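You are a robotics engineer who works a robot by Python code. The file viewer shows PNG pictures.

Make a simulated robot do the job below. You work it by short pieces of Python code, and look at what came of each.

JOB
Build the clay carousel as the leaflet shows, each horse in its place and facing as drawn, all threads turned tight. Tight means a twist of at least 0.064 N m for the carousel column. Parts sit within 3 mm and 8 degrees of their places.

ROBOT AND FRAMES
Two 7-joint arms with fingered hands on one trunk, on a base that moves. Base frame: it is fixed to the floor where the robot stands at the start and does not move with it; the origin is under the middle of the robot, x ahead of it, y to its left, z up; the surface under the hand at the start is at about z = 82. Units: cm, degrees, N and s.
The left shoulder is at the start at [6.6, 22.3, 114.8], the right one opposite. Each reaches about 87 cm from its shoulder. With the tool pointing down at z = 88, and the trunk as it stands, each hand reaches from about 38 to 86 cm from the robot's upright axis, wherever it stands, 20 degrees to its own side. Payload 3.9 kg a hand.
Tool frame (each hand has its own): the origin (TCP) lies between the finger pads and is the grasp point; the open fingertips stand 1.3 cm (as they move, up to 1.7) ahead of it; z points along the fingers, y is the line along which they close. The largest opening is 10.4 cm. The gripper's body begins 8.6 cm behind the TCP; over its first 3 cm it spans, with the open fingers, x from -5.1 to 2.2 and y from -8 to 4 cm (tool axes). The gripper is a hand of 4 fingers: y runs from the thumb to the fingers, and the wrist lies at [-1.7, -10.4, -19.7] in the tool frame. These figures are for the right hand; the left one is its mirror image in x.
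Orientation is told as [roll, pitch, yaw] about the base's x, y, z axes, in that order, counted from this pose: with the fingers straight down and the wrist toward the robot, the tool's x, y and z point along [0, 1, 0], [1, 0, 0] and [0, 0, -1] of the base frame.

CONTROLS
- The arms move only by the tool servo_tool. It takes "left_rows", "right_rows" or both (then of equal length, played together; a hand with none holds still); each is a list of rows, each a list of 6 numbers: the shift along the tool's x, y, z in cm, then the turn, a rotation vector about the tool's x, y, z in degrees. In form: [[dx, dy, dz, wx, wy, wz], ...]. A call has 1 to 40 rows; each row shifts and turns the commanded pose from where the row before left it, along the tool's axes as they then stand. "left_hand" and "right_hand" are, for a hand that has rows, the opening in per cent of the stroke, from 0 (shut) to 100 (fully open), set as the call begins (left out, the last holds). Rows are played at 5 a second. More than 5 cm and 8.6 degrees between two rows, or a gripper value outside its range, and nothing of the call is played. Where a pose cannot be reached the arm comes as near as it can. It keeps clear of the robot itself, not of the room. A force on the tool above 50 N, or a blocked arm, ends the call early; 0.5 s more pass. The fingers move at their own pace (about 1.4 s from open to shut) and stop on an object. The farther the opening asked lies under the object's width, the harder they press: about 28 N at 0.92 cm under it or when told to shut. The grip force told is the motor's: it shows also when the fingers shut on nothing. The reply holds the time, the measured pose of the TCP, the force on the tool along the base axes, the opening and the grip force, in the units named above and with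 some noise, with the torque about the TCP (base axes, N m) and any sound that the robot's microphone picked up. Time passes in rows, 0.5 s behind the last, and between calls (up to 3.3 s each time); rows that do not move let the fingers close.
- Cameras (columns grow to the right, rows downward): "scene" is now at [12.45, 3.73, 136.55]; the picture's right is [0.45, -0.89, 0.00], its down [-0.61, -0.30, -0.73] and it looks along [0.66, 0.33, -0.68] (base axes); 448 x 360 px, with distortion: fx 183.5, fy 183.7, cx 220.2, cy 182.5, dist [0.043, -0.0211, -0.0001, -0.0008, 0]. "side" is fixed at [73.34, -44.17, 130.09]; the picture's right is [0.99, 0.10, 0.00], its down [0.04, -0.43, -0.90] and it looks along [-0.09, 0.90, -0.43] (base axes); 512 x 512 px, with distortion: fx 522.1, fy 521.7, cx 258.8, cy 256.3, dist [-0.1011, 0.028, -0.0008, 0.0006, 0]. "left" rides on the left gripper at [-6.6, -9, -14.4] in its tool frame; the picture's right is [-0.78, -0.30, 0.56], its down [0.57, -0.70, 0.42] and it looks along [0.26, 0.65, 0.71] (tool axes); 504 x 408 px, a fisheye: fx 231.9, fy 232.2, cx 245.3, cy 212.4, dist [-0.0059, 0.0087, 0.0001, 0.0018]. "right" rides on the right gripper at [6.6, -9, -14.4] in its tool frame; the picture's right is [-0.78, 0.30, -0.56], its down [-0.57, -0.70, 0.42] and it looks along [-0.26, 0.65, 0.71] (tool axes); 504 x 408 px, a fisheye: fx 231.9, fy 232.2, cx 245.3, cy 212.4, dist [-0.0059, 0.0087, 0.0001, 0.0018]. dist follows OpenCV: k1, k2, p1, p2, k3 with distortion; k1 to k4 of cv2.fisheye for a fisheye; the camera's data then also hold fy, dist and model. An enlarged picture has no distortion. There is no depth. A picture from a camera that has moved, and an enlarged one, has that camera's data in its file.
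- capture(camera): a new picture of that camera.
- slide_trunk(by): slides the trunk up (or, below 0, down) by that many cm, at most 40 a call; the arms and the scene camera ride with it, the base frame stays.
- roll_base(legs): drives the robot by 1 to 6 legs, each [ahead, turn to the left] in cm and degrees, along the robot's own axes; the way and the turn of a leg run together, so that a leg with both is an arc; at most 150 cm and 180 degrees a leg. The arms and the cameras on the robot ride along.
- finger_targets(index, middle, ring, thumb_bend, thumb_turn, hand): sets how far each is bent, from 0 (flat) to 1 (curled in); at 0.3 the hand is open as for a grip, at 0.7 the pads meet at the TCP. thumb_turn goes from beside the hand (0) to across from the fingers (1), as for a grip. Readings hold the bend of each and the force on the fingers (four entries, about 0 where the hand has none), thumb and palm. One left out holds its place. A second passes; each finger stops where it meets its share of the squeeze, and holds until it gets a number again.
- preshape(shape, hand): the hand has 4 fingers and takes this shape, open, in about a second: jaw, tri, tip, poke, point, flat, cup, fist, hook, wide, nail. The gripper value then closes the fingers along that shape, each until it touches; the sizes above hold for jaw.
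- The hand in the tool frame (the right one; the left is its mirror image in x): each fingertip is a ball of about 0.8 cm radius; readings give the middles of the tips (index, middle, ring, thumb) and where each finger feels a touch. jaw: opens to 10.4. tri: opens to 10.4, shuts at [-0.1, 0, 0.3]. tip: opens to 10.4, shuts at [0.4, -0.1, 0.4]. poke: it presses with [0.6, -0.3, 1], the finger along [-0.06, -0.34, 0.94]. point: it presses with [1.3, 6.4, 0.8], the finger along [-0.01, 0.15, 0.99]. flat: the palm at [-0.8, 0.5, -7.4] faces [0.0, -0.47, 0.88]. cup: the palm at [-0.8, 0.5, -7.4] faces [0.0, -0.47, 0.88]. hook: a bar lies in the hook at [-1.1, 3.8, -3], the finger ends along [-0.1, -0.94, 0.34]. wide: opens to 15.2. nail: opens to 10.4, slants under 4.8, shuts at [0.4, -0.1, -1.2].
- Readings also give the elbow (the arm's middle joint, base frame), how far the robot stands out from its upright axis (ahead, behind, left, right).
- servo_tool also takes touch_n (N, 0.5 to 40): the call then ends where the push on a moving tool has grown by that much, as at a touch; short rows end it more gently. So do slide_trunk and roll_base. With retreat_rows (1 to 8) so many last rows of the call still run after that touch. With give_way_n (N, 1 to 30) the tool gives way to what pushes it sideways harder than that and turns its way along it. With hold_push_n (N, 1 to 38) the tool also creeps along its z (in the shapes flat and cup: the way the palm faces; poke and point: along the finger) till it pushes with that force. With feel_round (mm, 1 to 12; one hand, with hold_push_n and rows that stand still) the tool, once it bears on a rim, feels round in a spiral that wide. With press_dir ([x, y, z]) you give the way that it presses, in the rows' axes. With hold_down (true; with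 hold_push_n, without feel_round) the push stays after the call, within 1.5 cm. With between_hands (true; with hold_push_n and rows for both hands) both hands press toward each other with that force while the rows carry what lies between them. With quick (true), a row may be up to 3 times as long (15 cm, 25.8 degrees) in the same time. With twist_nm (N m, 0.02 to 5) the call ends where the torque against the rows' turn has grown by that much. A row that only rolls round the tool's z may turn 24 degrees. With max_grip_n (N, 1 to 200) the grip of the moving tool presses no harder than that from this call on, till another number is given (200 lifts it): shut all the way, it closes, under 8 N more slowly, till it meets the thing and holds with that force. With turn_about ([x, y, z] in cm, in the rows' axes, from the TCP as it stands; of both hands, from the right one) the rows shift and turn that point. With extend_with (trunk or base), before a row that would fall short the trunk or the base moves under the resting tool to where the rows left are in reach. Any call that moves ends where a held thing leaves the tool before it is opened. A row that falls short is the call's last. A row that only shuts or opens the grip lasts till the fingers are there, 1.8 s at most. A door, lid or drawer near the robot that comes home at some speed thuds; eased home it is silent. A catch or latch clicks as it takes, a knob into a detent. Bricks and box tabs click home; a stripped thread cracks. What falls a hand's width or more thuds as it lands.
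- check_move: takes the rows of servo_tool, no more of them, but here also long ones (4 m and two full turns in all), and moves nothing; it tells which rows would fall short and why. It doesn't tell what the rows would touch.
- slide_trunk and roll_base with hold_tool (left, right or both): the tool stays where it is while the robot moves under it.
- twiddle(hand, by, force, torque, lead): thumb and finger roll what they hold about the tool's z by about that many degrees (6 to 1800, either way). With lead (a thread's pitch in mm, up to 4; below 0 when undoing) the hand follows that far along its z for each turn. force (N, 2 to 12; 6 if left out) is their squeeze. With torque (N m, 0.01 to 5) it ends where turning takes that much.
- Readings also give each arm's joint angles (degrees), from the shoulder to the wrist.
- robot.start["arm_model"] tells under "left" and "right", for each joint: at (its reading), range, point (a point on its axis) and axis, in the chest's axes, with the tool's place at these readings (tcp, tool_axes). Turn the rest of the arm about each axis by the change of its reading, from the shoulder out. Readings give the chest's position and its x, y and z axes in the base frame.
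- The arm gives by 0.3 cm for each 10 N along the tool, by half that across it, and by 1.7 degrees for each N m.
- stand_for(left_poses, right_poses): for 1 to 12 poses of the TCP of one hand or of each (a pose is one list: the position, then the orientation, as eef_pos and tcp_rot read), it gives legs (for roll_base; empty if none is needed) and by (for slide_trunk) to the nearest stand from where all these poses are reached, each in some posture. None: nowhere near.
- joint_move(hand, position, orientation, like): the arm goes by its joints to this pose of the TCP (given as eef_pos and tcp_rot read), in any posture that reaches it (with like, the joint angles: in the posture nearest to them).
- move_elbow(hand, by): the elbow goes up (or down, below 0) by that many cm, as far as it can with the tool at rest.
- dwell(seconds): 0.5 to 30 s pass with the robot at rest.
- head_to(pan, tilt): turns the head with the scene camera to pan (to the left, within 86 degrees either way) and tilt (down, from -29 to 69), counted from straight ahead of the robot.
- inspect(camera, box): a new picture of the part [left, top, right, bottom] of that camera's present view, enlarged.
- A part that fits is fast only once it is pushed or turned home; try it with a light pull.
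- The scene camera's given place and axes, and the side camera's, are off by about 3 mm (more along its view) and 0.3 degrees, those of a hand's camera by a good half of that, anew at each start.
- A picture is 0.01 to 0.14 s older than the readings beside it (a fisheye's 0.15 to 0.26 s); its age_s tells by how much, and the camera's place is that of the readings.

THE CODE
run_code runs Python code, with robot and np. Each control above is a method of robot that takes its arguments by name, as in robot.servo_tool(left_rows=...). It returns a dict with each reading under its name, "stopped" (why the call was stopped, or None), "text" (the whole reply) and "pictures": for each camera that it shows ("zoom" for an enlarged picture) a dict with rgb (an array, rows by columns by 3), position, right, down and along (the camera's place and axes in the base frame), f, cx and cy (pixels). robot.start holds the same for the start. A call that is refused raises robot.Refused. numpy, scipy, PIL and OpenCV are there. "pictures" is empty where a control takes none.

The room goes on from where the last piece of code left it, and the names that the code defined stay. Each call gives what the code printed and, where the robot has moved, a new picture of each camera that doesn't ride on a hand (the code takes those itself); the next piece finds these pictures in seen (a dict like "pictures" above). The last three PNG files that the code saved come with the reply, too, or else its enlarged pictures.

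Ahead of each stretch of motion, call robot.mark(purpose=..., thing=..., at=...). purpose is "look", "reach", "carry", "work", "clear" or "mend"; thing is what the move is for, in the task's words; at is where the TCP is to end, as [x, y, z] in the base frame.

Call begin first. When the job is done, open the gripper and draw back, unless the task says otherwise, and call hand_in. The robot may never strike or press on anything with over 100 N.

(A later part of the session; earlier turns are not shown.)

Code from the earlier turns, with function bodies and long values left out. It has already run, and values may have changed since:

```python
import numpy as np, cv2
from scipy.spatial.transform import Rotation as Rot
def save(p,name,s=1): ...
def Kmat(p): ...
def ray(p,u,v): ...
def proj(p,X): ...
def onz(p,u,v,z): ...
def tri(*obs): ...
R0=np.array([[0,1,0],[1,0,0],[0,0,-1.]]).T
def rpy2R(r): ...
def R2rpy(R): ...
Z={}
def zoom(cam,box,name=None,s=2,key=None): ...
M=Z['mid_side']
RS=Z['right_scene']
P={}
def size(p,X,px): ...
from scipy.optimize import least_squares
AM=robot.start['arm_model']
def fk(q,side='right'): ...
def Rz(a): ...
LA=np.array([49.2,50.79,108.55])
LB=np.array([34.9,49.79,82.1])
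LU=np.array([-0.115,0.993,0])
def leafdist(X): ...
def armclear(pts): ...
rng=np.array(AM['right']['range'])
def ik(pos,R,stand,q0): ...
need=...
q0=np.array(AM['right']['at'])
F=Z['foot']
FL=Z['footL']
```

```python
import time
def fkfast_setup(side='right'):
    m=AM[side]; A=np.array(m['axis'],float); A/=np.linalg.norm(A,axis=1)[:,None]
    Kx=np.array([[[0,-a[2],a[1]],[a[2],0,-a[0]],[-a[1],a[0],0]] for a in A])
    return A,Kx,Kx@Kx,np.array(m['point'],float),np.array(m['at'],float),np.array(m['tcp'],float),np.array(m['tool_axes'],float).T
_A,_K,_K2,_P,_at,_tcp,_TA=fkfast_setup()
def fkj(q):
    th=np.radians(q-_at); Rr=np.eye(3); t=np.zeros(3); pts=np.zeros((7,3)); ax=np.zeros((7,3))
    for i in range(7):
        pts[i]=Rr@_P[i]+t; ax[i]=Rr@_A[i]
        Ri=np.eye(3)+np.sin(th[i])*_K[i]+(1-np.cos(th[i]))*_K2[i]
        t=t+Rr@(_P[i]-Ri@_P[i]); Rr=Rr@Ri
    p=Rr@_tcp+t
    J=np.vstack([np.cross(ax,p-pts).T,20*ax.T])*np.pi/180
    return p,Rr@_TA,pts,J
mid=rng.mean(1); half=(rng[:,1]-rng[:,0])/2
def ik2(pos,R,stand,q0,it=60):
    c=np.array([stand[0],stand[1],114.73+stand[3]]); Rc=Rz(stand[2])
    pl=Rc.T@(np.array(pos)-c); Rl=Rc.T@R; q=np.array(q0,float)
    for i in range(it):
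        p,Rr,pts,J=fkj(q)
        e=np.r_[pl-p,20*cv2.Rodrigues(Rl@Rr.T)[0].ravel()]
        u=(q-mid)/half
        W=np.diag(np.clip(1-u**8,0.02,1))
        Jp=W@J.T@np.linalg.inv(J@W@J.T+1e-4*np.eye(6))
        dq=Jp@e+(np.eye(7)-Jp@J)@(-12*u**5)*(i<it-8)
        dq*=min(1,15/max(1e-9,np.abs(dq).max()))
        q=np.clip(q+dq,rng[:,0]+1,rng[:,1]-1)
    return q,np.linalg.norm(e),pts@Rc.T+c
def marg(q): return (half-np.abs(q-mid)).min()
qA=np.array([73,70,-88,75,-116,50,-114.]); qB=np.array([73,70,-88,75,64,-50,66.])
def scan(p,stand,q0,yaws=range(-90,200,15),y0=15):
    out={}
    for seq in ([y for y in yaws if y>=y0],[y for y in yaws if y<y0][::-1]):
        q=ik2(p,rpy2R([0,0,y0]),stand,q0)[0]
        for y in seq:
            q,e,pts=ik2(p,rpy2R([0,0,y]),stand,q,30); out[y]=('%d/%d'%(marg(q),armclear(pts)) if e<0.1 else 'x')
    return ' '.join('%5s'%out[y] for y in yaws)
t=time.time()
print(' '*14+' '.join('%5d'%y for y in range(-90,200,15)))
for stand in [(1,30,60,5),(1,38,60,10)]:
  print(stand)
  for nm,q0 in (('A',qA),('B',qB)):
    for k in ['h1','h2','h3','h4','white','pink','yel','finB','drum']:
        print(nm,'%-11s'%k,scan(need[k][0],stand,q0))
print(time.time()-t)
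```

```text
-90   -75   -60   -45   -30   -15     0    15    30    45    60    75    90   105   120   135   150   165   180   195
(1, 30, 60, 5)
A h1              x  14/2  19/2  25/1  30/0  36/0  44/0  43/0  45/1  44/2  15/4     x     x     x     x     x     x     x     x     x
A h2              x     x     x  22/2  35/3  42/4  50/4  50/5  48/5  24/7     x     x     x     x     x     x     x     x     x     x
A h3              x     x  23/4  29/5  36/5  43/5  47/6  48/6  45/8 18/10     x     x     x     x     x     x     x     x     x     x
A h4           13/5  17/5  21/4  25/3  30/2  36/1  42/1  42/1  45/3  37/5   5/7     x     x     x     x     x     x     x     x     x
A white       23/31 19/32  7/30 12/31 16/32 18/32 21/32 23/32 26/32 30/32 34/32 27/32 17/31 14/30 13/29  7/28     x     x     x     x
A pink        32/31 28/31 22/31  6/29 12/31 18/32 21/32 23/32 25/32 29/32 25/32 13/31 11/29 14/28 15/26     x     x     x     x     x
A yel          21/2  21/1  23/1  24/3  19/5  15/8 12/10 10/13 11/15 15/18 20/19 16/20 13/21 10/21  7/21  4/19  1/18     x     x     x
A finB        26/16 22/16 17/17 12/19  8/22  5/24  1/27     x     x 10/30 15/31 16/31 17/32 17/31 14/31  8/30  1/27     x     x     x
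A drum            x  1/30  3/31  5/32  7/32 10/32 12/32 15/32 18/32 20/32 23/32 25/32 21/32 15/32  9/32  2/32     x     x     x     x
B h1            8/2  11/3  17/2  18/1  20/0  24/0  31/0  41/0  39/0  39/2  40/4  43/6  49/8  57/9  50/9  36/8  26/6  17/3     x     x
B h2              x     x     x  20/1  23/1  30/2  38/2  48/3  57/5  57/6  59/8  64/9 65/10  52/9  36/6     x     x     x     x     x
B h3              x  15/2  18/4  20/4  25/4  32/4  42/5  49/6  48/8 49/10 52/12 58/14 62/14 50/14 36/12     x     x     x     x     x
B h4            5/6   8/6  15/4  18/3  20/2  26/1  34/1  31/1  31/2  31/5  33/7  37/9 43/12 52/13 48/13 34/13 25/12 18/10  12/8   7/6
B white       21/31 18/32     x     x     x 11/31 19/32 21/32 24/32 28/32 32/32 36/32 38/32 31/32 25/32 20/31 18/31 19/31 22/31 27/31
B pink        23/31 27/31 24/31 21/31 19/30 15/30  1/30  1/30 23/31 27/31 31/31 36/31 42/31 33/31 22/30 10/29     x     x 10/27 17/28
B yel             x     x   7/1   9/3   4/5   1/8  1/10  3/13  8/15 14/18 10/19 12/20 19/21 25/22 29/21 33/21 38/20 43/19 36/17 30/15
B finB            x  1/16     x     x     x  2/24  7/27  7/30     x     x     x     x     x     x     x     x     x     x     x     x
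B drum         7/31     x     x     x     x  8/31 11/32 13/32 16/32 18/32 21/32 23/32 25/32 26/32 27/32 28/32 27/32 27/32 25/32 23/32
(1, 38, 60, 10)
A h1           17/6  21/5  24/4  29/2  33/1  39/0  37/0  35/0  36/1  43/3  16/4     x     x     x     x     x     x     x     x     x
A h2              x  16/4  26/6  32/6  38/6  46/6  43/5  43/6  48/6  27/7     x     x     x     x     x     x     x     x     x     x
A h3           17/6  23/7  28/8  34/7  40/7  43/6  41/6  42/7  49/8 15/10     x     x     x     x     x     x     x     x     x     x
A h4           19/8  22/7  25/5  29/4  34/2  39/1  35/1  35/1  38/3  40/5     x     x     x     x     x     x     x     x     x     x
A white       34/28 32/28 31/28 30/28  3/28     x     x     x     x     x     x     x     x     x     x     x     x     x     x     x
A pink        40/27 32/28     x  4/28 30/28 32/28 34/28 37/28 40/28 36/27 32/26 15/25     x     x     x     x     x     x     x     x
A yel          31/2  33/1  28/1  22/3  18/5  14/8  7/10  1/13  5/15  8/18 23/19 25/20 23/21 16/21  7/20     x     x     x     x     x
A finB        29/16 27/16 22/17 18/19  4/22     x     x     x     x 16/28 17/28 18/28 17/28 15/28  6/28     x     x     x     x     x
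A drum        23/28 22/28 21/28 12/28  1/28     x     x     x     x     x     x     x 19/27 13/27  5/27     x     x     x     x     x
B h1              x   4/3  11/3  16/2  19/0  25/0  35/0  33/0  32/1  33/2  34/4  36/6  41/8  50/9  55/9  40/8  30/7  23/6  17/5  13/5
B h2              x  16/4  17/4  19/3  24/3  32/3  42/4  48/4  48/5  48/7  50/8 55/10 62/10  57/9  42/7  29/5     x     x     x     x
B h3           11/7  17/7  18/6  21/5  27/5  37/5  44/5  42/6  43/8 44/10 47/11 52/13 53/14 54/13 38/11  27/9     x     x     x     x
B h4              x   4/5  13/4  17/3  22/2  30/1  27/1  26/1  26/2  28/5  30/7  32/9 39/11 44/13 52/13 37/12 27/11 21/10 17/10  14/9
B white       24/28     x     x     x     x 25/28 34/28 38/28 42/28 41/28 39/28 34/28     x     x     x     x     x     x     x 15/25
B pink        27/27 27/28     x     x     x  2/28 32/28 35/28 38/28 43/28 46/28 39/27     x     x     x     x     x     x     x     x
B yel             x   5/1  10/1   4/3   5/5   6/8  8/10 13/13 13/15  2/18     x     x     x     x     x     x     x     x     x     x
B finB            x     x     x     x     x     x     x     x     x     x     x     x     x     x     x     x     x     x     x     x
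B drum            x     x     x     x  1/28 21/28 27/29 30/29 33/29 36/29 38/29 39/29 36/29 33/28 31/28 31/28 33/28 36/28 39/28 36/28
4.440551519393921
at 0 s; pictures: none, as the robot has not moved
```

```python
H={'h1':[63.3,66.25],'h2':[70.4,68.4],'h3':[72.5,61.4],'h4':[65.4,59.3]}
poses={'drum':([58.2,3.3,87],45),'col':([76.7,22.3,93],30),'pole1':([74.5,41.5,95],30),'cen':([67.9,63.85,88.5],45),'cenhi':([67.9,63.85,110],45),
'h2':(H['h2']+[90],62),'h3':(H['h3']+[90],-28),'h1':(H['h1']+[90],152),'h1hi':(H['h1']+[100],152),'h4':(H['h4']+[90],62),
'w96':([67.8,1.6,85.5],96),'w-84':([67.8,1.6,85.5],-84),'b-65':([67.1,6.3,85.5],-65),'b115':([67.1,6.3,85.5],115),'p-15':([73.1,8.5,85.5],-15),'p165':([73.1,8.5,85.5],165),'y0':([56.7,36.4,85.5],0),'y180':([56.7,36.4,85.5],180),'finD':([78.4,11.4,83.5],30),'finB':([54.7,19.8,83.5],45),'orA':([56.1,30.2,84],45)}
def evalpose(p,yaw,stand,q0):
    q=ik2([67.9,45,100],rpy2R([0,0,60]),stand,q0,40)[0]
    for s in np.linspace(0,1,7)[1:]:
        q,e,pts=ik2(np.array([67.9,45,100])*(1-s)+s*np.array(p),rpy2R([0,0,60*(1-s)+s*yaw]),stand,q,14 if s<1 else 30)
    return q,e,pts
print(' '*20+' '.join('%5s'%k for k in poses))
for stand in [(1,y,h,dz) for y in (22,29,36) for h in (15,30,45) for dz in (0,8)]:
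    o=[]
    for k,(p,yaw) in poses.items():
        q,e,pts=evalpose(p,yaw,stand,qB); o.append('%d/%d'%(marg(q),min(9,armclear(pts))) if e<0.1 else 'x')
    print('%-20s'%str(stand)+' '.join('%5s'%s for s in o))
```

```text
drum   col pole1   cen cenhi    h2    h3    h1  h1hi    h4   w96  w-84  b-65  b115  p-15  p165    y0  y180  finD  finB   orA
(1, 22, 15, 0)       17/9  60/9  50/9     x     x     x     x     x     x     x  35/9  18/9  20/9  26/9  45/9     x  30/9  11/9  66/9  15/9  26/9
(1, 22, 15, 8)       24/9  65/9  45/9     x     x     x     x     x     x     x  39/9  18/9  20/9  29/9  53/9     x  32/9     x  65/9  25/9  35/9
(1, 22, 30, 0)       10/9  44/9  55/9  28/2     x     x     x     x     x  51/7  35/9  19/9  23/9  32/9  33/9     x  22/9  18/9  51/9   7/9  14/9
(1, 22, 30, 8)        3/9  48/9  60/9     x  34/9     x     x     x     x  45/7  45/9  21/9  24/9  35/9  41/9     x  30/9  21/9  60/9  18/9  24/9
(1, 22, 45, 0)        1/9  34/9  42/9  61/5  45/9  34/4     x     x     x  57/7   8/9  21/9  20/9   7/9  25/9   8/9  10/9  22/9  37/9   8/9   6/9
(1, 22, 45, 8)        9/9  38/9  46/9  59/4  50/9     x     x     x     x  63/7  36/9  17/9  22/9  32/9  34/9   9/9  19/9  25/9  48/9  20/9  17/9
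(1, 29, 15, 0)       21/9  56/9  57/9     x     x     x     x     x     x  37/6  30/9  20/9  23/9  22/9  44/9     x  26/9  15/9  66/9  12/9  19/9
(1, 29, 15, 8)       27/9  60/9  59/9     x     x     x     x     x     x  31/6  33/9  21/9  25/9  25/9  52/9     x  34/9  17/9  65/9  22/9  28/9
(1, 29, 30, 0)       14/9  42/9  48/9  53/4  47/9     x     x     x     x  61/7  32/9  25/9  27/9  28/9  33/9     x  13/9  19/9  53/9   9/9   9/9
(1, 29, 30, 8)       24/9  46/9  52/9  47/3  52/9     x     x     x     x  61/7  38/9  27/9  32/9  30/9  41/9     x  22/9  22/9  62/9  21/9  20/9
(1, 29, 45, 0)          x  28/9  35/9  56/5  45/9  65/7  25/2     x     x  44/7   1/9  27/9  20/9   4/9  22/9   6/9   2/9  23/9  33/9   8/9   7/9
(1, 29, 45, 8)       17/9  35/9  38/9  63/5  50/9  58/7  29/2     x     x  49/7  36/9  21/9  24/9  34/9  33/9     x  12/9  27/9  45/9     x  19/9
(1, 36, 15, 0)       31/9  55/9  57/9  40/3  44/9     x     x     x     x  53/6  23/9  24/9  28/9  17/9  45/9     x  18/9  16/9  70/9  12/9  15/9
(1, 36, 15, 8)       36/9  59/9  61/9  33/2  45/9     x     x     x     x  48/6  25/9  26/9  31/9  19/9  53/9     x  27/9  19/9  61/9  22/9  25/9
(1, 36, 30, 0)       11/9  42/9  41/9  60/4  47/9  56/5  27/0     x     x  48/7  29/9  34/9  29/9  22/9  36/9     x   6/9  19/9  50/9  12/9   8/9
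(1, 36, 30, 8)       16/9  46/9  45/9  62/4  52/9  50/5  32/0     x     x  54/7  29/9  32/9  36/9  23/9  44/9     x  16/9  23/9  60/9  19/9  19/9
(1, 36, 45, 0)          x  23/9  30/9  43/5  44/9  59/8  24/4  21/5  16/9  33/7  26/9  23/9  19/9  20/9  19/9     x     x  27/9  14/9     x  11/9
(1, 36, 45, 8)        2/9  30/9  34/9  50/5  41/9  65/8  27/3  24/4  20/9  39/7  26/9  26/9  26/9  24/9  31/9     x   7/9  30/9  39/9     x  14/9
at 0 s; pictures: none, as the robot has not moved
```

```python
open('/workdir/h2.py','w').write('''
from scipy.ndimage import map_coordinates, gaussian_filter
from scipy.spatial.transform import Slerp
def read(n=6):
    rs=[robot.capture(camera='right') for _ in range(n)]
    p=np.mean([r['right_eef_pos'] for r in rs],0)
    R=Rot.from_matrix([rpy2R(r['right_tcp_rot']) for r in rs]).mean().as_matrix()
    return p,R,rs[-1]
def show(r):
    print('stop:',r.get('stopped'),'| t',r['clock'],'| pos',np.array(r['right_eef_pos']),'rot',np.array(r['right_tcp_rot']),'| F',np.array(r['right_contact_force']),'M',np.array(r['right_moment']),'| w',r['right_grip_width'],'gf',r['right_grip_force'])
    print('   q',np.array(r['right_joint angles']),'elb',np.array(r['right_elbow']),'chest z',r['chest position'][2],'ff',r['right_finger forces'])
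    known=('clock','left_','right_','trunk','robot x','stands','chest','head','at ')
    for l in r['text'].split('\\n'):
        if l.strip() and not l.startswith(known): print('   >>',l)
def plan(p0,R0_,wps,step=3.6,astep=7.5,blend=4.0,ease=True,minrows=2):
    Ps=[np.array(p0,float)]+[np.array(w[0],float) for w in wps]
    Rs=[R0_]+[(w[1] if np.ndim(w[1])==2 else rpy2R([0,0,w[1]])) for w in wps]
    dp=[];dR=[];seg=[]
    for i in range(len(Ps)-1):
        rv=Rot.from_matrix(Rs[i+1]@Rs[i].T).as_rotvec()
        n=max(2,int(20*max(np.linalg.norm(Ps[i+1]-Ps[i])/step,np.degrees(np.linalg.norm(rv))/astep)))
        for s in np.arange(n)/n:
            dp.append(Ps[i]+s*(Ps[i+1]-Ps[i])); dR.append(Rot.from_rotvec(rv*s).as_matrix()@Rs[i])
    dp.append(Ps[-1]); dR.append(Rs[-1]); dp=np.array(dp); N=len(dp)
    if blend and len(wps)>1:
        w=int(20*blend/step); sm=dp.copy()
        for i in range(N):
            k=min(w,i,N-1-i)
            sm[i]=dp[i-k:i+k+1].mean(0)
        dp=sm
    L=(N-1)/20.
    if ease:
        n=max(minrows,int(np.ceil(L+1.5))); v=np.minimum(1,np.minimum((np.arange(n)+.6)/1.8,(n-np.arange(n)-.5)/2.2))
        while v.sum()<L: 
            n+=1; v=np.minimum(1,np.minimum((np.arange(n)+.6)/1.8,(n-np.arange(n)-.5)/2.2))
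    else:
        n=max(1,int(np.ceil(L))); v=np.ones(n)
    s=np.r_[0,np.cumsum(v)/v.sum()]*(N-1)
    sl=Slerp(np.arange(N),Rot.from_matrix(dR)); s=np.clip(s,0,N-1)
    pp=np.stack([np.interp(s,np.arange(N),dp[:,j]) for j in range(3)],1); RR=sl(s).as_matrix()
    rows=[list(map(float,np.r_[RR[i].T@(pp[i+1]-pp[i]),np.degrees(Rot.from_matrix(RR[i].T@RR[i+1]).as_rotvec())])) for i in range(n)]
    return rows,pp,RR
def go(wps,check=True,dry=False,step=3.6,astep=7.5,blend=4.0,ease=True,**kw):
    p,R,_=read()
    rows,pp,RR=plan(p,R,wps,step,astep,blend,ease)
    if check or dry:
        c=robot.check_move(right_rows=rows[:40])
        t=c['text']
        if dry: print(len(rows),'rows;',t); return rows,pp,RR
        if 'short' in t and 'no row' not in t.lower() and 'none' not in t.lower(): print('CHECK:',t); raise RuntimeError('unreachable')
    assert len(rows)<=40,len(rows)
    r=robot.servo_tool(right_rows=rows,**kw); show(r); return r
def still(n=1): return [[0.]*6 for _ in range(n)]
def wrow(R,d,w=(0,0,0)): return list(map(float,np.r_[R.T@np.array(d,float),R.T@np.array(w,float)]))
''')
exec(open('/workdir/h2.py').read())
rs=[robot.capture(camera='right') for _ in range(6)]
for r in rs: print(r['right_eef_pos'],r['right_tcp_rot'],r['right_contact_force'],r['pictures']['right']['position'].tolist(),r['pictures']['right']['along'].tolist(),r['clock'])
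r=robot.inspect(camera='side',box=[0,0,100,100]); print(r.keys())
_=go([([58.2,3.3,95],30),([58.2,3.3,87],30)],dry=True)
```

```text
Traceback (most recent call last):
  File "code16", line 59, in <module>
    for r in rs: print(r['right_eef_pos'],r['right_tcp_rot'],r['right_contact_force'],r['pictures']['right']['position'].tolist(),r['pictures']['right']['along'].tolist(),r['clock'])
                       ~^^^^^^^^^^^^^^^^^
KeyError: 'right_eef_pos'
at 0 s; pictures: none, as the robot has not moved
```

```python
for r in rs[:3]: print(r.keys(), r['text'], r['pictures']['right']['position'].tolist(),r['pictures']['right']['along'].tolist())
c=robot.check_move(right_rows=[[0,0,1,0,0,0]]); print(c.keys(),c['text'])
c=robot.check_move(right_rows=[[0,0,1,0,0,0],[0,60,0,0,0,0]]); print({k:v for k,v in c.items() if k!='pictures'})
print([m for m in dir(robot) if not m.startswith('_')])
```

```text
dict_keys(['stopped', 'text', 'taken', 'pictures']) taken [51.46, 10.62, 120.49] [0.6482, -0.2639, -0.7144]
dict_keys(['stopped', 'text', 'taken', 'pictures']) taken [51.46, 10.62, 120.49] [0.6482, -0.2639, -0.7144]
dict_keys(['stopped', 'text', 'taken', 'pictures']) taken [51.46, 10.62, 120.49] [0.6482, -0.2639, -0.7144]
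dict_keys(['stopped', 'text', 'every row is in reach', 'right fingertips at the last pose, as now bent (base frame)', 'pictures']) every row is in reach
right fingertips at the last pose, as now bent (base frame): [[66.4, 5.1, 105.0], [66.5, 2.8, 104.9], [66.4, 0.4, 105.3], [54.5, 3.9, 105.2]]
{'stopped': None, 'text': 'right hand would fall short: row 2 (row 2: joint 4 at its end (1 is at the shoulder); short by 42.9 cm and 0.0 degrees; no clear posture reaches the last pose from here; it does with the base 60.0 cm ahead and 0.0 to the left; with extend_with the robot looks for a place from which the rows are in reach)\nright fingertips at the last pose, as now bent (base frame): [[126.4, 5.2, 105.0], [126.5, 2.9, 104.9], [126.4, 0.5, 105.3], [114.5, 4.0, 105.2]]', 'right hand would fall short': 'row 2 (row 2: joint 4 at its end (1 is at the shoulder); short by 42.9 cm and 0.0 degrees; no clear posture reaches the last pose from here; it does with the base 60.0 cm ahead and 0.0 to the left; with extend_with the robot looks for a place from which the rows are in reach)', 'right fingertips at the last pose, as now bent (base frame)': [[126.4, 5.2, 105.0], [126.5, 2.9, 104.9], [126.4, 0.5, 105.3], [114.5, 4.0, 105.2]]}
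['Refused', 'start']
at 0 s; pictures: scene, side
```

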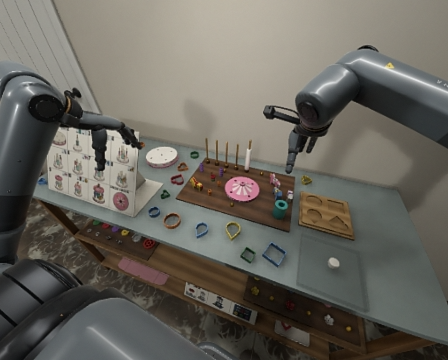

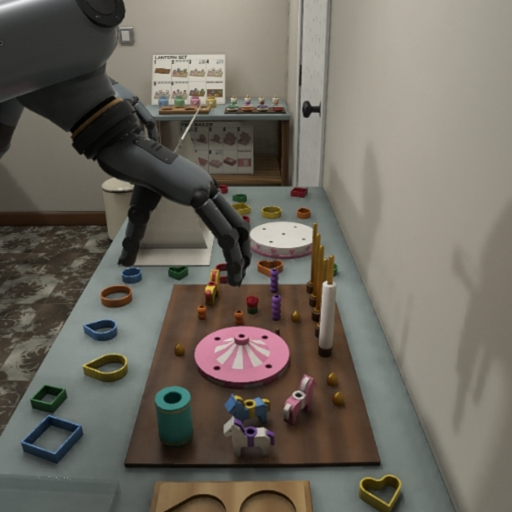

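```python
open('/workdir/h3.py','w').write('''
def camR(p): 
    M=np.stack([p['right'],p['down'],p['along']],1); U,_,Vt=np.linalg.svd(M); return U@Vt
def read(n=0):
    c=robot.capture(camera='right')['pictures']['right']
    R=camR(c)@TC['R'].T
    return c['position']-R@TC['t'],R,c
def logpair(r):
    if r.get('stopped') is None and 'right_eef_pos' in r:
        c=robot.capture(camera='right')['pictures']['right']; R=rpy2R(r['right_tcp_rot'])
        PAIRS.append((R.T@(c['position']-np.array(r['right_eef_pos'])),R.T@camR(c)))
def go(wps,dry=False,step=3.6,astep=7.5,blend=4.0,ease=True,pre=0,post=0,**kw):
    p,R,_=read()
    rows,pp,RR=plan(p,R,wps,step,astep,blend,ease)
    rows=still(pre)+rows+still(post)
    c=robot.check_move(right_rows=rows[:40]); t=c['text']
    if dry: print(len(rows),'rows;',t.split('\\n')[0]); return rows,pp,RR
    if 'every row is in reach' not in t: print('CHECK:',t); raise RuntimeError('unreachable')
    assert len(rows)<=40,len(rows)
    r=robot.servo_tool(right_rows=rows,**kw); show(r); logpair(r); LAST['r']=r
    p,R,_=read(); print('   now',p,R2rpy(R))
    return r
''')
exec(open('/workdir/h3.py').read())
c=rs[0]['pictures']['right']
TC={'R':R0.T@camR(c),'t':np.array([6.63,-9.03,-14.33])}; PAIRS=[]; LAST={}
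print(TC, read()[:2])
# keep right-camera start views for later calibration
zoom('right',[60,170,150,260],'a',key='roof_right0')
robot.mark(purpose='reach',thing='teal drum',at=[58.2,3.3,86.8])
r=robot.preshape(shape='tri',hand='right'); show(r); print(r['right_fingertips'],r['right_bend']); logpair(r)
r=go([([58.2,3.3,93],20)],right_hand=65)
print(r['right_fingertips'],r['right_bend'])
zoom('side',[90,270,270,460],'b',key='d_side1')
zoom('right',[130,130,370,370],'c',key='d_right1')
```

```text
{'R': array([[-0.78, -0.57, -0.26],
       [ 0.3 , -0.7 ,  0.65],
       [-0.56,  0.42,  0.71]]), 't': array([  6.63,  -9.03, -14.33])} (array([ 60.49,   3.99, 106.16]), array([[-0.,  1.,  0.],
       [ 1., -0., -0.],
       [ 0., -0., -1.]]))
stop: None | t 0.9 | pos [ 60.58   4.   106.21] rot [ 0.1 -0.1 -0.1] | F [-0.6  0.2  0.1] M [ 0.02 -0.04  0.  ] | w 10.39 gf 0.0
   q [  95.1   40.4  -67.4   82.2 -112.6   82.3 -117.8] elb [ 36.34 -28.97 123.01] chest z 114.73 ff [0.0, 0.1, 0.1, 0.0, 0.1, 0.1]
[[1.27, 5.92, 0.34], [-1.08, 6.04, 0.4], [-3.03, -0.67, -5.1], [0.07, -5.99, 0.09]] [0.3, 0.3, 0.93, 0.3, 0.98]
stop: None | t 2.6 | pos [58.05  3.24 93.09] rot [-0.3 -0.1 20.3] | F [ 0.4 -0.6  0.3] M [ 0.02 -0.01  0.02] | w 6.61 gf 0.1
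   q [  81.3   45.2  -72.8   92.4 -117.2   62.2 -129.6] elb [ 35.82 -33.34 116.74] chest z 114.73 ff [0.1, 0.0, 0.1, 0.0, 0.1, 0.0]
   >> right joints allow a turn about the tool's z of: [130.0, -20.0]
   now [58.08  3.33 93.02] [-0.11 -0.07 20.15]
[[1.09, 4.18, 0.38], [-1.1, 4.15, 0.43], [-3.03, -0.67, -5.37], [0.05, -4.27, 0.3]] [0.44, 0.44, 0.95, 0.45, 0.99]
at 3 s; pictures: scene, side, a.png, b.png, c.png
```

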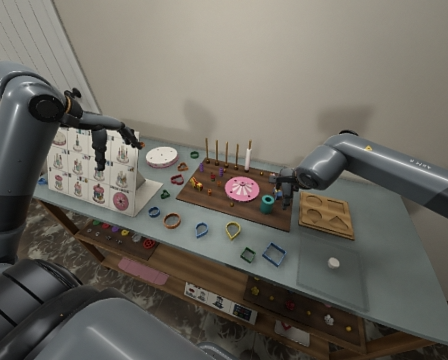

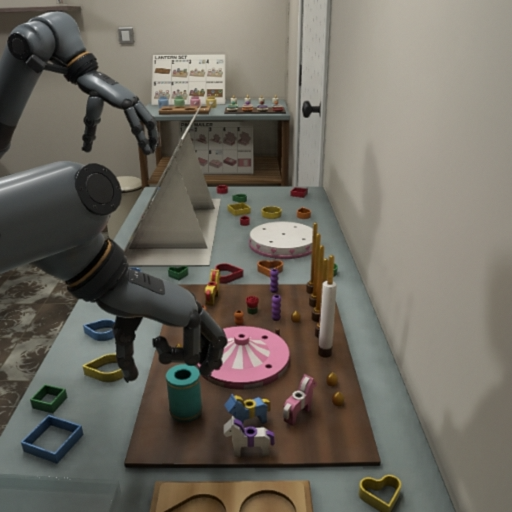

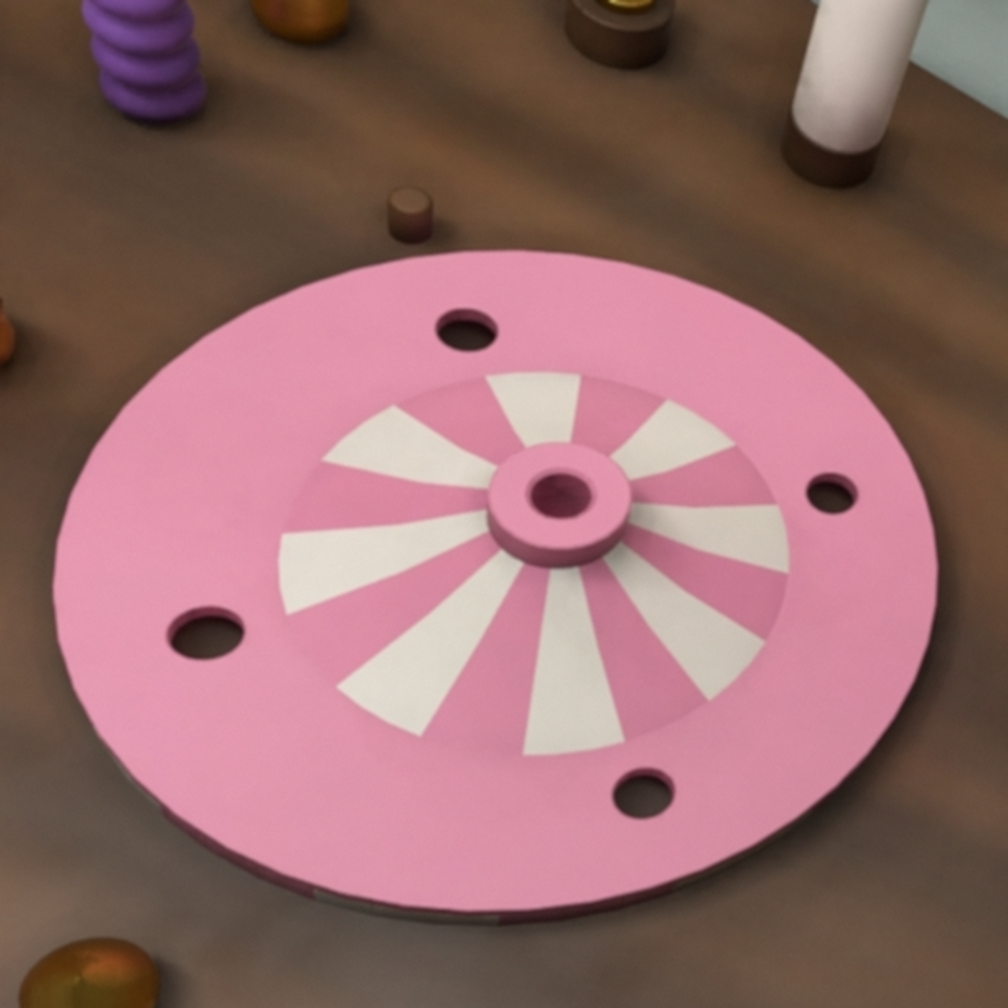

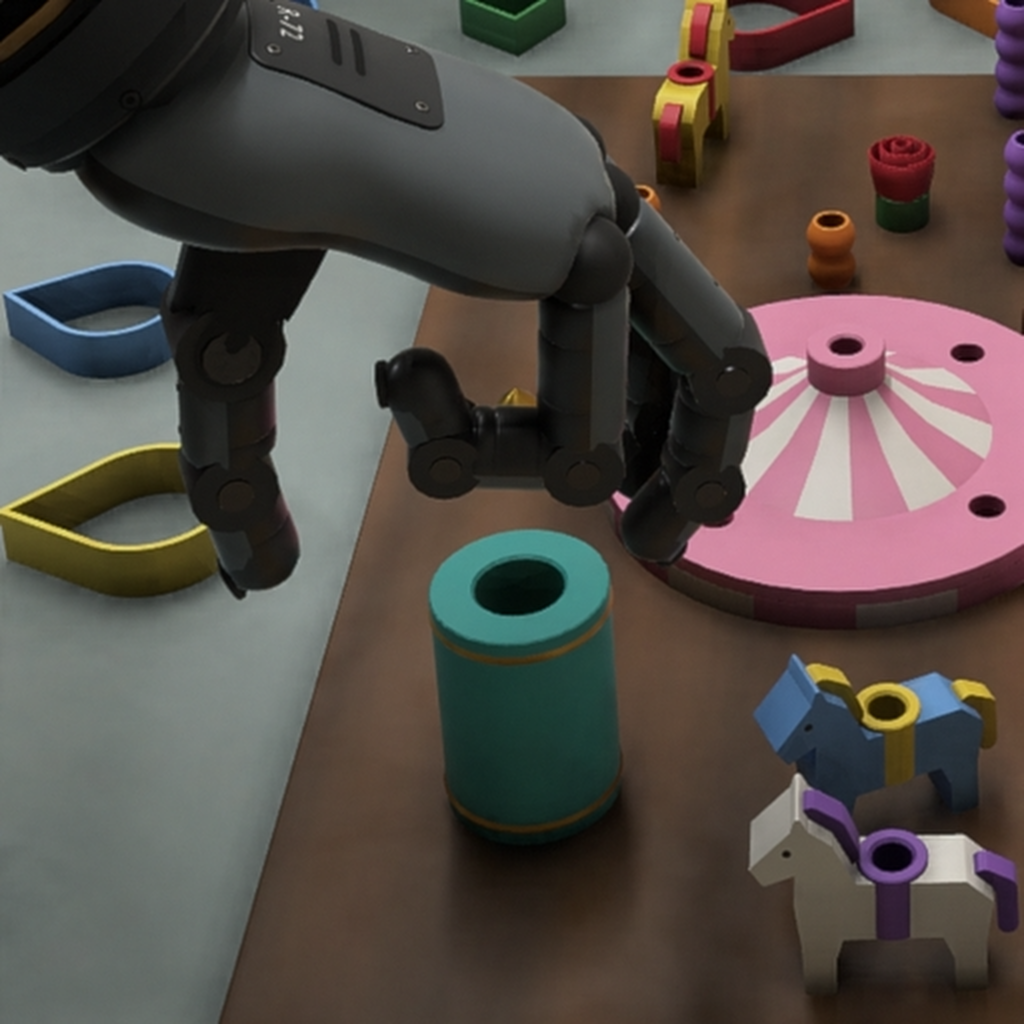

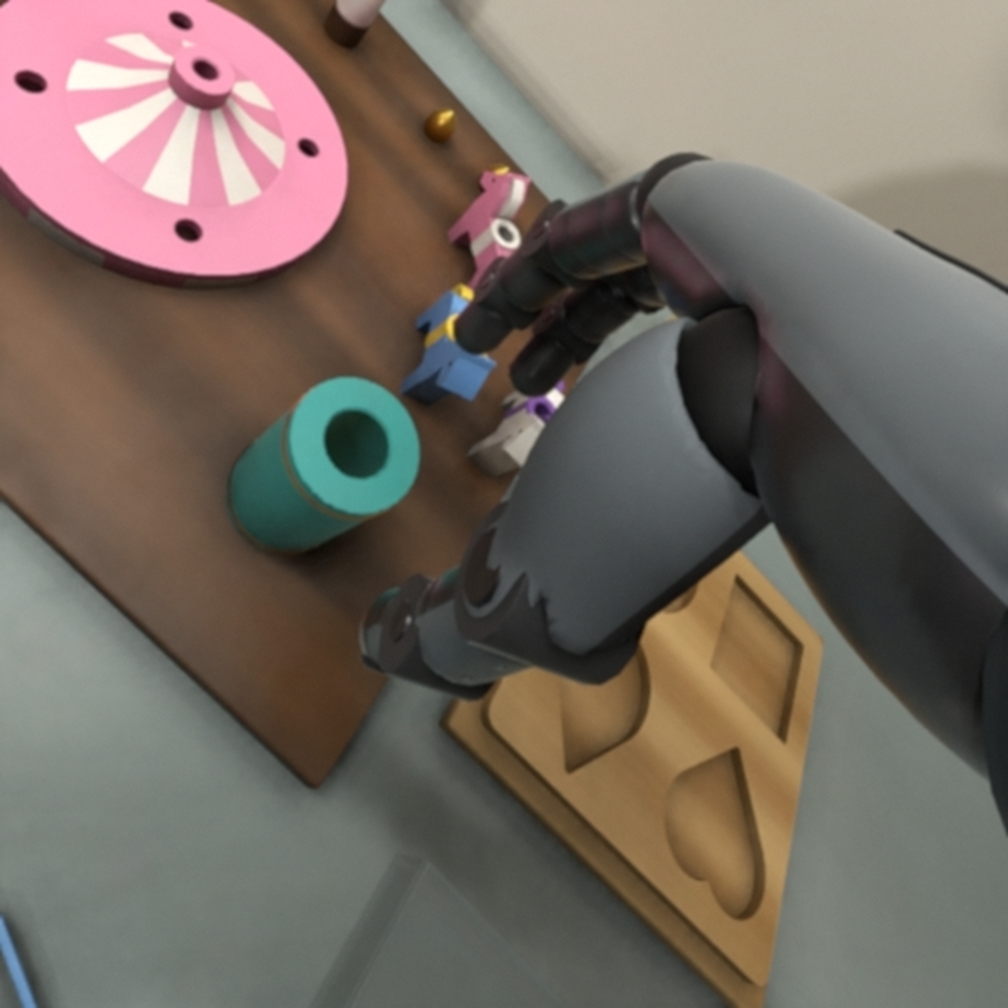

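```python
open('/workdir/h4.py','w').write('''
def zoomat(cam,X,rad,s=1,name=None,key=None):
    full=robot.capture(camera=cam)['pictures'][cam]
    X=np.array(X,float); u,v=proj(full,X)[0]
    d=np.linalg.norm(X-full['position']); c=(X-full['position'])@full['along']/d
    h=rad/d*full['f']*(1 if cam in('left','right') else 1/c**1.5)
    Hh,W=full['rgb'].shape[:2]; h=max(h,W/14)
    box=[int(max(0,u-h)),int(max(0,v-h)),int(min(W,u+h)),int(min(Hh,v+h))]
    return zoom(cam,box,name,s=s,key=key)
def circ(X,r,n=72,a0=0,a1=360,N=None):
    a=np.radians(np.linspace(a0,a1,n,endpoint=(a1-a0)<360))
    e1=np.array([1.,0,0]);e2=np.array([0,1.,0])
    if N is not None:
        N=np.array(N,float)/np.linalg.norm(N); e1=e1-N*(e1@N); e1/=np.linalg.norm(e1); e2=np.cross(N,e1)
    return np.array(X,float)+r*(np.cos(a)[:,None]*e1+np.sin(a)[:,None]*e2)
def darkblob(p,X,r,search=0.6):
    # centre (px) of a dark hole of radius r on a level face near X
    g=gaussian_filter(p['rgb'].astype(float).sum(2),0.7)
    c=proj(p,X)[0]; e=proj(p,circ(X,r))-c; e2=proj(p,circ(X,r*1.35))-c
    inner=np.vstack([e*k for k in (0.2,0.5,0.8)])
    sp=int(search*p['f']/((np.array(X)-p['position'])@p['along']))+1
    st=max(1,sp//20); best=None
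    U,V=np.meshgrid(np.arange(-sp,sp+1,st),np.arange(-sp,sp+1,st)); C=c+np.stack([U.ravel(),V.ravel()],1)
    lg=np.log(g+20)
    f=lambda E:map_coordinates(lg,[C[:,1,None]+E[None,:,1],C[:,0,None]+E[None,:,0]],order=1,mode='nearest')
    sc=np.percentile(f(e2),30,axis=1)-f(inner).mean(1); c=C[np.argmax(sc)]
    ts=np.linspace(0.6,1.4,41)
    for it in range(3):
        pr=map_coordinates(g,[c[1]+e[:,1,None]*ts,c[0]+e[:,0,None]*ts],order=1,mode='nearest')
        d=np.gradient(pr,axis=1); k=np.argmax(d[:,1:-1],1)+1; t=ts[k]
        Q=c+e*t[:,None]; nn=np.roll(e,-1,0)-np.roll(e,1,0); nn=np.stack([nn[:,1],-nn[:,0]],1); nn/=np.linalg.norm(nn,axis=1)[:,None]
        s=least_squares(lambda x:((Q-x[:2]-x[2]*e)*nn).sum(1),np.r_[c,1],loss='cauchy',f_scale=0.7); c=s.x[:2]
    return c,s.x[2]*r,float(np.median(np.abs(s.fun)))
def overlay(p,curves,name,s=1,pts=()):
    im=np.ascontiguousarray(cv2.resize(p['rgb'],None,fx=s,fy=s,interpolation=cv2.INTER_CUBIC))
    for Cv in curves:
        for u,v in (proj(p,Cv)+.5)*s-.5: cv2.circle(im,(int(round(u*16)),int(round(v*16))),12,(0,255,0),-1,cv2.LINE_AA,4)
    for u,v in pts: cv2.drawMarker(im,(int(round((u+.5)*s-.5)),int(round((v+.5)*s-.5))),(255,0,0),cv2.MARKER_CROSS,12,1)
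    if name: save(im,name+'.png')
    return im
def tile(ims,name,w=2,size=512):
    ims=[cv2.resize(i,(size,int(size*i.shape[0]/i.shape[1])),interpolation=cv2.INTER_AREA) for i in ims]
    h=max(i.shape[0] for i in ims); ims=[np.pad(i,((0,h-i.shape[0]),(0,0),(0,0))) for i in ims]
    while len(ims)%w: ims.append(np.zeros_like(ims[0]))
    save(np.vstack([np.hstack(ims[i:i+w]) for i in range(0,len(ims),w)]),name+'.png')
''')
exec(open('/workdir/h4.py').read())
X,e=tri((Z['d_side1'],519,585),(Z['d_right1'],356,443)); print(X,e); P['drum']=X
a=robot.start['pictures']['side']['rgb'].astype(int); b=robot.capture(camera='side')['pictures']['side']['rgb'].astype(int)
save(cv2.resize(np.clip(np.abs(a-b)*3,0,255).astype(np.uint8),None,fx=1.5,fy=1.5),'a.png')
OBS=[]  # (feature, camera, picture meta, u, v)
def meta(p): return {k:v for k,v in p.items() if k!='rgb'}
RAD={'roof_c':.46,'roof_h1':.52,'roof_h2':.52,'roof_h3':.52,'roof_h4':.52,'drum':1.05,'pink':.45,'blue':.45,'white':.45,'yellow':.45,'c':.44,'h1':.44,'h2':.44,'h3':.44,'h4':.44,'purpleA':.45,'purpleB':.45,'orangeA':.45,'orangeB':.45}
P.update({'c':np.array([67.88,63.85,84.53]),'h1':np.array([63.31,66.25,84.53]),'h2':np.array([70.36,68.42,84.53]),'h3':np.array([72.47,61.43,84.53]),'h4':np.array([65.41,59.3,84.53])})
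CAND=[]
def cand(feats,cam,p=None,search=0.8):
    for f in feats:
        q=p if p is not None else zoomat(cam,P[f],2.5)
        c,rr,res=darkblob(q,P[f],RAD[f],search)
        CAND.append((f,cam,q,c,rr,res))
def review(name='b'):
    ims=[]
    for i,(f,cam,q,c,rr,res) in enumerate(CAND):
        e=proj(q,circ(P[f],rr,24))-proj(q,P[f])[0]; h=max(8,np.abs(e).max()*2.2); s=100/h
        Mx=np.array([[s,0,100-s*c[0]],[0,s,100-s*c[1]]]); im=cv2.warpAffine(q['rgb'],Mx,(200,200),flags=cv2.INTER_CUBIC)
        for u,v in e*s+100: cv2.circle(im,(int(round(u)),int(round(v))),1,(0,255,0),-1)
        cv2.putText(im,'%d %s %s'%(i,f,cam),(2,12),0,.45,(255,255,0),1); cv2.putText(im,'r%.2f e%.2f'%(rr,res),(2,195),0,.45,(255,255,0),1); ims.append(im)
    tile(ims,name,w=6,size=200)
def accept(skip=()):
    for i,(f,cam,q,c,rr,res) in enumerate(CAND):
        if i not in skip: OBS.append((f,cam,meta(q),c[0],c[1]))
    CAND.clear()
roof=['roof_c','roof_h1','roof_h2','roof_h3','roof_h4']; bh=['c','h1','h2','h3','h4']
cand(roof,'right',Z['roof_right0']); cand(['blue','white'],'right',Z['drum_right'])
cand(roof+['drum','pink'],'right')
cand(roof,'side',M); cand(bh+['drum','pink','blue','white','yellow','purpleA','purpleB','orangeB'],'side')
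cand(roof+bh+['yellow','purpleA','purpleB','orangeB','drum'],'scene'); cand(['pink'],'scene',RS)
review()
```

```text
[58.42  5.46 89.  ] [0.09, 0.09]
at 3 s; pictures: a.png, b.png
```

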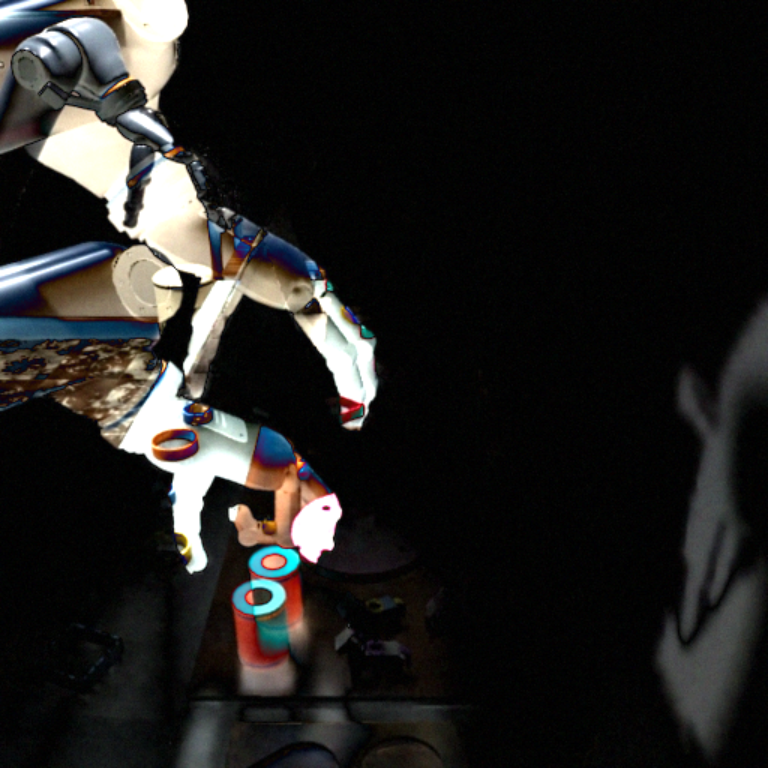

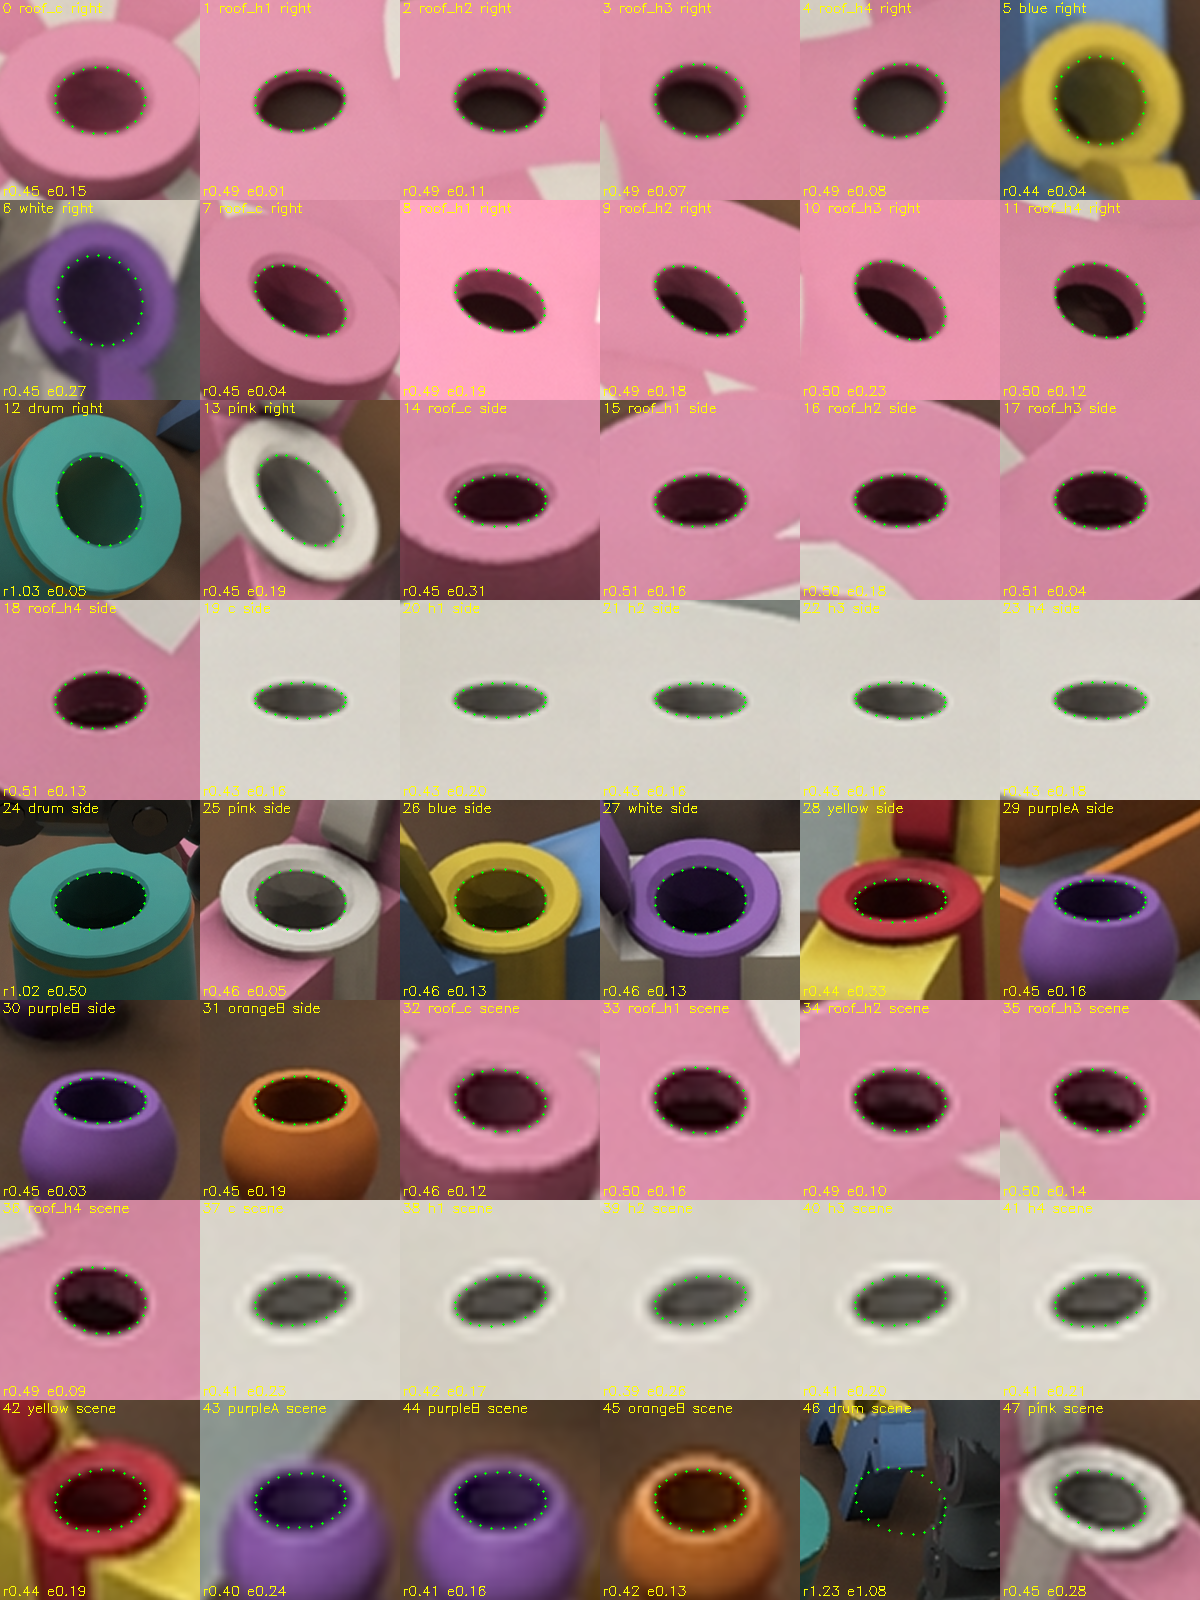

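```python
accept(skip=[46])
p=zoom('scene',[245,180,300,224],'a',key='d_scene')
print(meta(Z['d_side1'])); print(meta(Z['d_right1'])); print(meta(p))
print(onz(Z['d_side1'],519,585,88.5),onz(Z['d_right1'],356,443,88.5))
open('/workdir/h5.py','w').write('''
CAL=globals().get('CAL',{c:np.zeros(6) for c in ('side','scene','right','left')})
def fix(p,cam,cal=None):
    if p.get('fixed'): return p
    x=(CAL if cal is None else cal)[cam]; Rc=camR(p); Rn=Rc@Rot.from_rotvec(np.radians(x[3:])).as_matrix()
    q=dict(p); q['position']=p['position']+Rc@x[:3]; q['right'],q['down'],q['along']=Rn.T; q['fixed']=True; return q
def BA(verbose=True):
    feats=sorted({o[0] for o in OBS if sum(o2[0]==o[0] for o2 in OBS)>1}); cams=['side','scene','right']
    ob=[o for o in OBS if o[0] in feats]; fi=np.array([feats.index(o[0]) for o in ob]); ci=np.array([cams.index(o[1]) for o in ob])
    Rc=np.array([camR(o[2]) for o in ob]); pos=np.array([o[2]['position'] for o in ob])
    dc=np.array([camR(o[2]).T@ray(o[2],o[3],o[4])[1] for o in ob])
    sig=np.array([{'side':.015,'scene':.02,'right':.015}[o[1]] for o in ob])
    pri=np.array([[.25,.25,.4,.25,.25,.25],[.25,.25,.4,.25,.25,.25],[.15,.15,.22,.15,.15,.15]])
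    def res(x,raw=False):
        C=x[:18].reshape(3,6); X=x[18:].reshape(-1,3)
        dR=Rot.from_rotvec(np.radians(C[:,3:])).as_matrix()
        o=pos+np.einsum('nij,nj->ni',Rc,C[ci,:3]); d=np.einsum('nij,nj->ni',Rc@dR[ci],dc)
        v=X[fi]-o; e=v-d*(v*d).sum(1)[:,None]
        if raw: return e
        ex=[f(dict(zip(feats,X)),C) for f in EXTRA]
        return np.concatenate([(e/sig[:,None]).ravel(),(C/pri).ravel()]+[np.atleast_1d(a) for a in ex])
    x0=np.r_[np.concatenate([CAL[c] for c in cams]),np.concatenate([P[f] for f in feats])]
    s=least_squares(res,x0,loss='soft_l1',f_scale=2.5)
    cov=np.sqrt(np.diag(np.linalg.inv(s.jac.T@s.jac)))
    for i,c in enumerate(cams):
        CAL[c]=s.x[6*i:6*i+6].copy()
        if verbose: print(c,CAL[c],'+-',cov[6*i:6*i+6])
    for i,f in enumerate(feats): P[f]=s.x[18+3*i:21+3*i].copy()
    e=np.linalg.norm(res(s.x,True),axis=1)
    print('rms',np.sqrt((e**2).mean()).round(3),'worst',[(ob[i][0],ob[i][1],round(e[i],3)) for i in np.argsort(-e)[:5]])
    if verbose:
        for i,f in enumerate(feats): print('  ',f,P[f],cov[18+3*i:21+3*i])
EXTRA=globals().get('EXTRA',[])
''')
exec(open('/workdir/h5.py').read())
BA()
```

```text
{'position': array([ 73.34, -44.17, 130.09]), 'right': array([0.99, 0.1 , 0.  ]), 'down': array([ 0.04, -0.43, -0.9 ]), 'along': array([-0.09,  0.9 , -0.43]), 'f': 2730.2, 'cx': 936.3, 'cy': -71.3, 'age_s': 0.101}
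{'position': array([ 47.28,   6.46, 107.34]), 'right': array([ 0.55, -0.63,  0.56]), 'down': array([-0.46, -0.78, -0.42]), 'along': array([ 0.7 , -0.03, -0.71]), 'f': 725.4, 'cx': 479.5, 'cy': 320.9, 'age_s': 0.244}
{'position': array([ 12.45,   3.73, 136.55]), 'right': array([ 0.45, -0.89,  0.  ]), 'down': array([-0.61, -0.3 , -0.73]), 'along': array([ 0.66,  0.33, -0.68]), 'f': 2995.6, 'cx': -400.9, 'cy': 41.5, 'age_s': 0.036}
[58.28  6.16 88.5 ] [58.64  5.38 88.5 ]
side [-0.32  0.22  0.75  0.13  0.22 -0.07] +- [0.17 0.18 0.23 0.13 0.14 0.13]
scene [0.61 0.17 0.15 0.12 0.04 0.08] +- [0.23 0.18 0.23 0.14 0.15 0.12]
right [ 0.08 -0.24 -0.11 -0.35 -0.09 -0.22] +- [0.13 0.12 0.14 0.13 0.12 0.13]
rms 0.138 worst [('drum', 'side', np.float64(0.932)), ('drum', 'right', np.float64(0.116)), ('roof_h4', 'side', np.float64(0.041)), ('roof_h4', 'right', np.float64(0.038)), ('roof_h2', 'scene', np.float64(0.035))]
   blue [67.03  5.76 86.11] [0.08 0.12 0.18]
   c [67.99 62.95 84.87] [0.17 0.33 0.24]
   drum [58.03  5.5  89.9 ] [0.1  0.11 0.17]
   h1 [63.48 65.38 84.87] [0.18 0.34 0.24]
   h2 [70.44 67.43 84.89] [0.19 0.35 0.25]
   h3 [72.51 60.53 84.86] [0.17 0.31 0.24]
   h4 [65.54 58.39 84.87] [0.16 0.3  0.23]
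   orangeB [62.62 28.64 85.16] [0.11 0.18 0.19]
   pink [72.97  7.97 86.1 ] [0.09 0.12 0.18]
   purpleA [67.58 39.94 87.38] [0.13 0.22 0.2 ]
   purpleB [68.62 30.55 87.34] [0.11 0.19 0.19]
   roof_c [64.35 19.05 87.06] [0.09 0.15 0.18]
   roof_h1 [60.19 22.04 84.27] [0.09 0.16 0.18]
   roof_h2 [67.34 23.2  84.24] [0.1  0.17 0.19]
   roof_h3 [68.51 16.07 84.21] [0.09 0.15 0.18]
   roof_h4 [61.36 14.91 84.24] [0.09 0.14 0.18]
   white [67.69  1.11 86.08] [0.08 0.11 0.19]
   yellow [56.94 35.76 86.28] [0.12 0.21 0.19]
at 3 s; pictures: a.png
```

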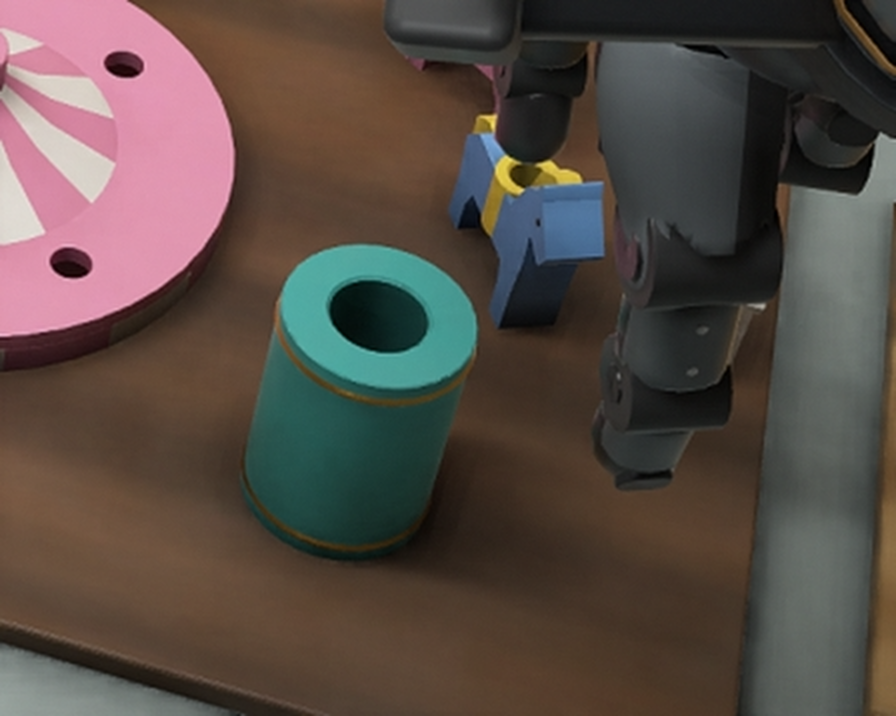

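```python
print(onz(Z['d_scene'],378,316,88.5))
for o in OBS:
    if o[0]=='drum': print(o[1],o[2]['age_s'],onz(o[2],o[3],o[4],88.5))
ims=[]
for cam,box in (('side',[140,340,230,430]),('right',[170,190,260,280])):
    p=zoom(cam,box,s=1); ims.append(overlay(p,[circ([58.4,5.5,88.5],1.05),circ([58.4,8,88.5],1.05)],None)); print(cam,p['age_s'])
tile(ims,'a')
```

```text
[58.59  8.08 88.5 ]
right 0.244 [58.66  5.34 88.5 ]
side 0.068 [58.39  7.37 88.5 ]
side 0.068
right 0.244
at 3 s; pictures: a.png
```

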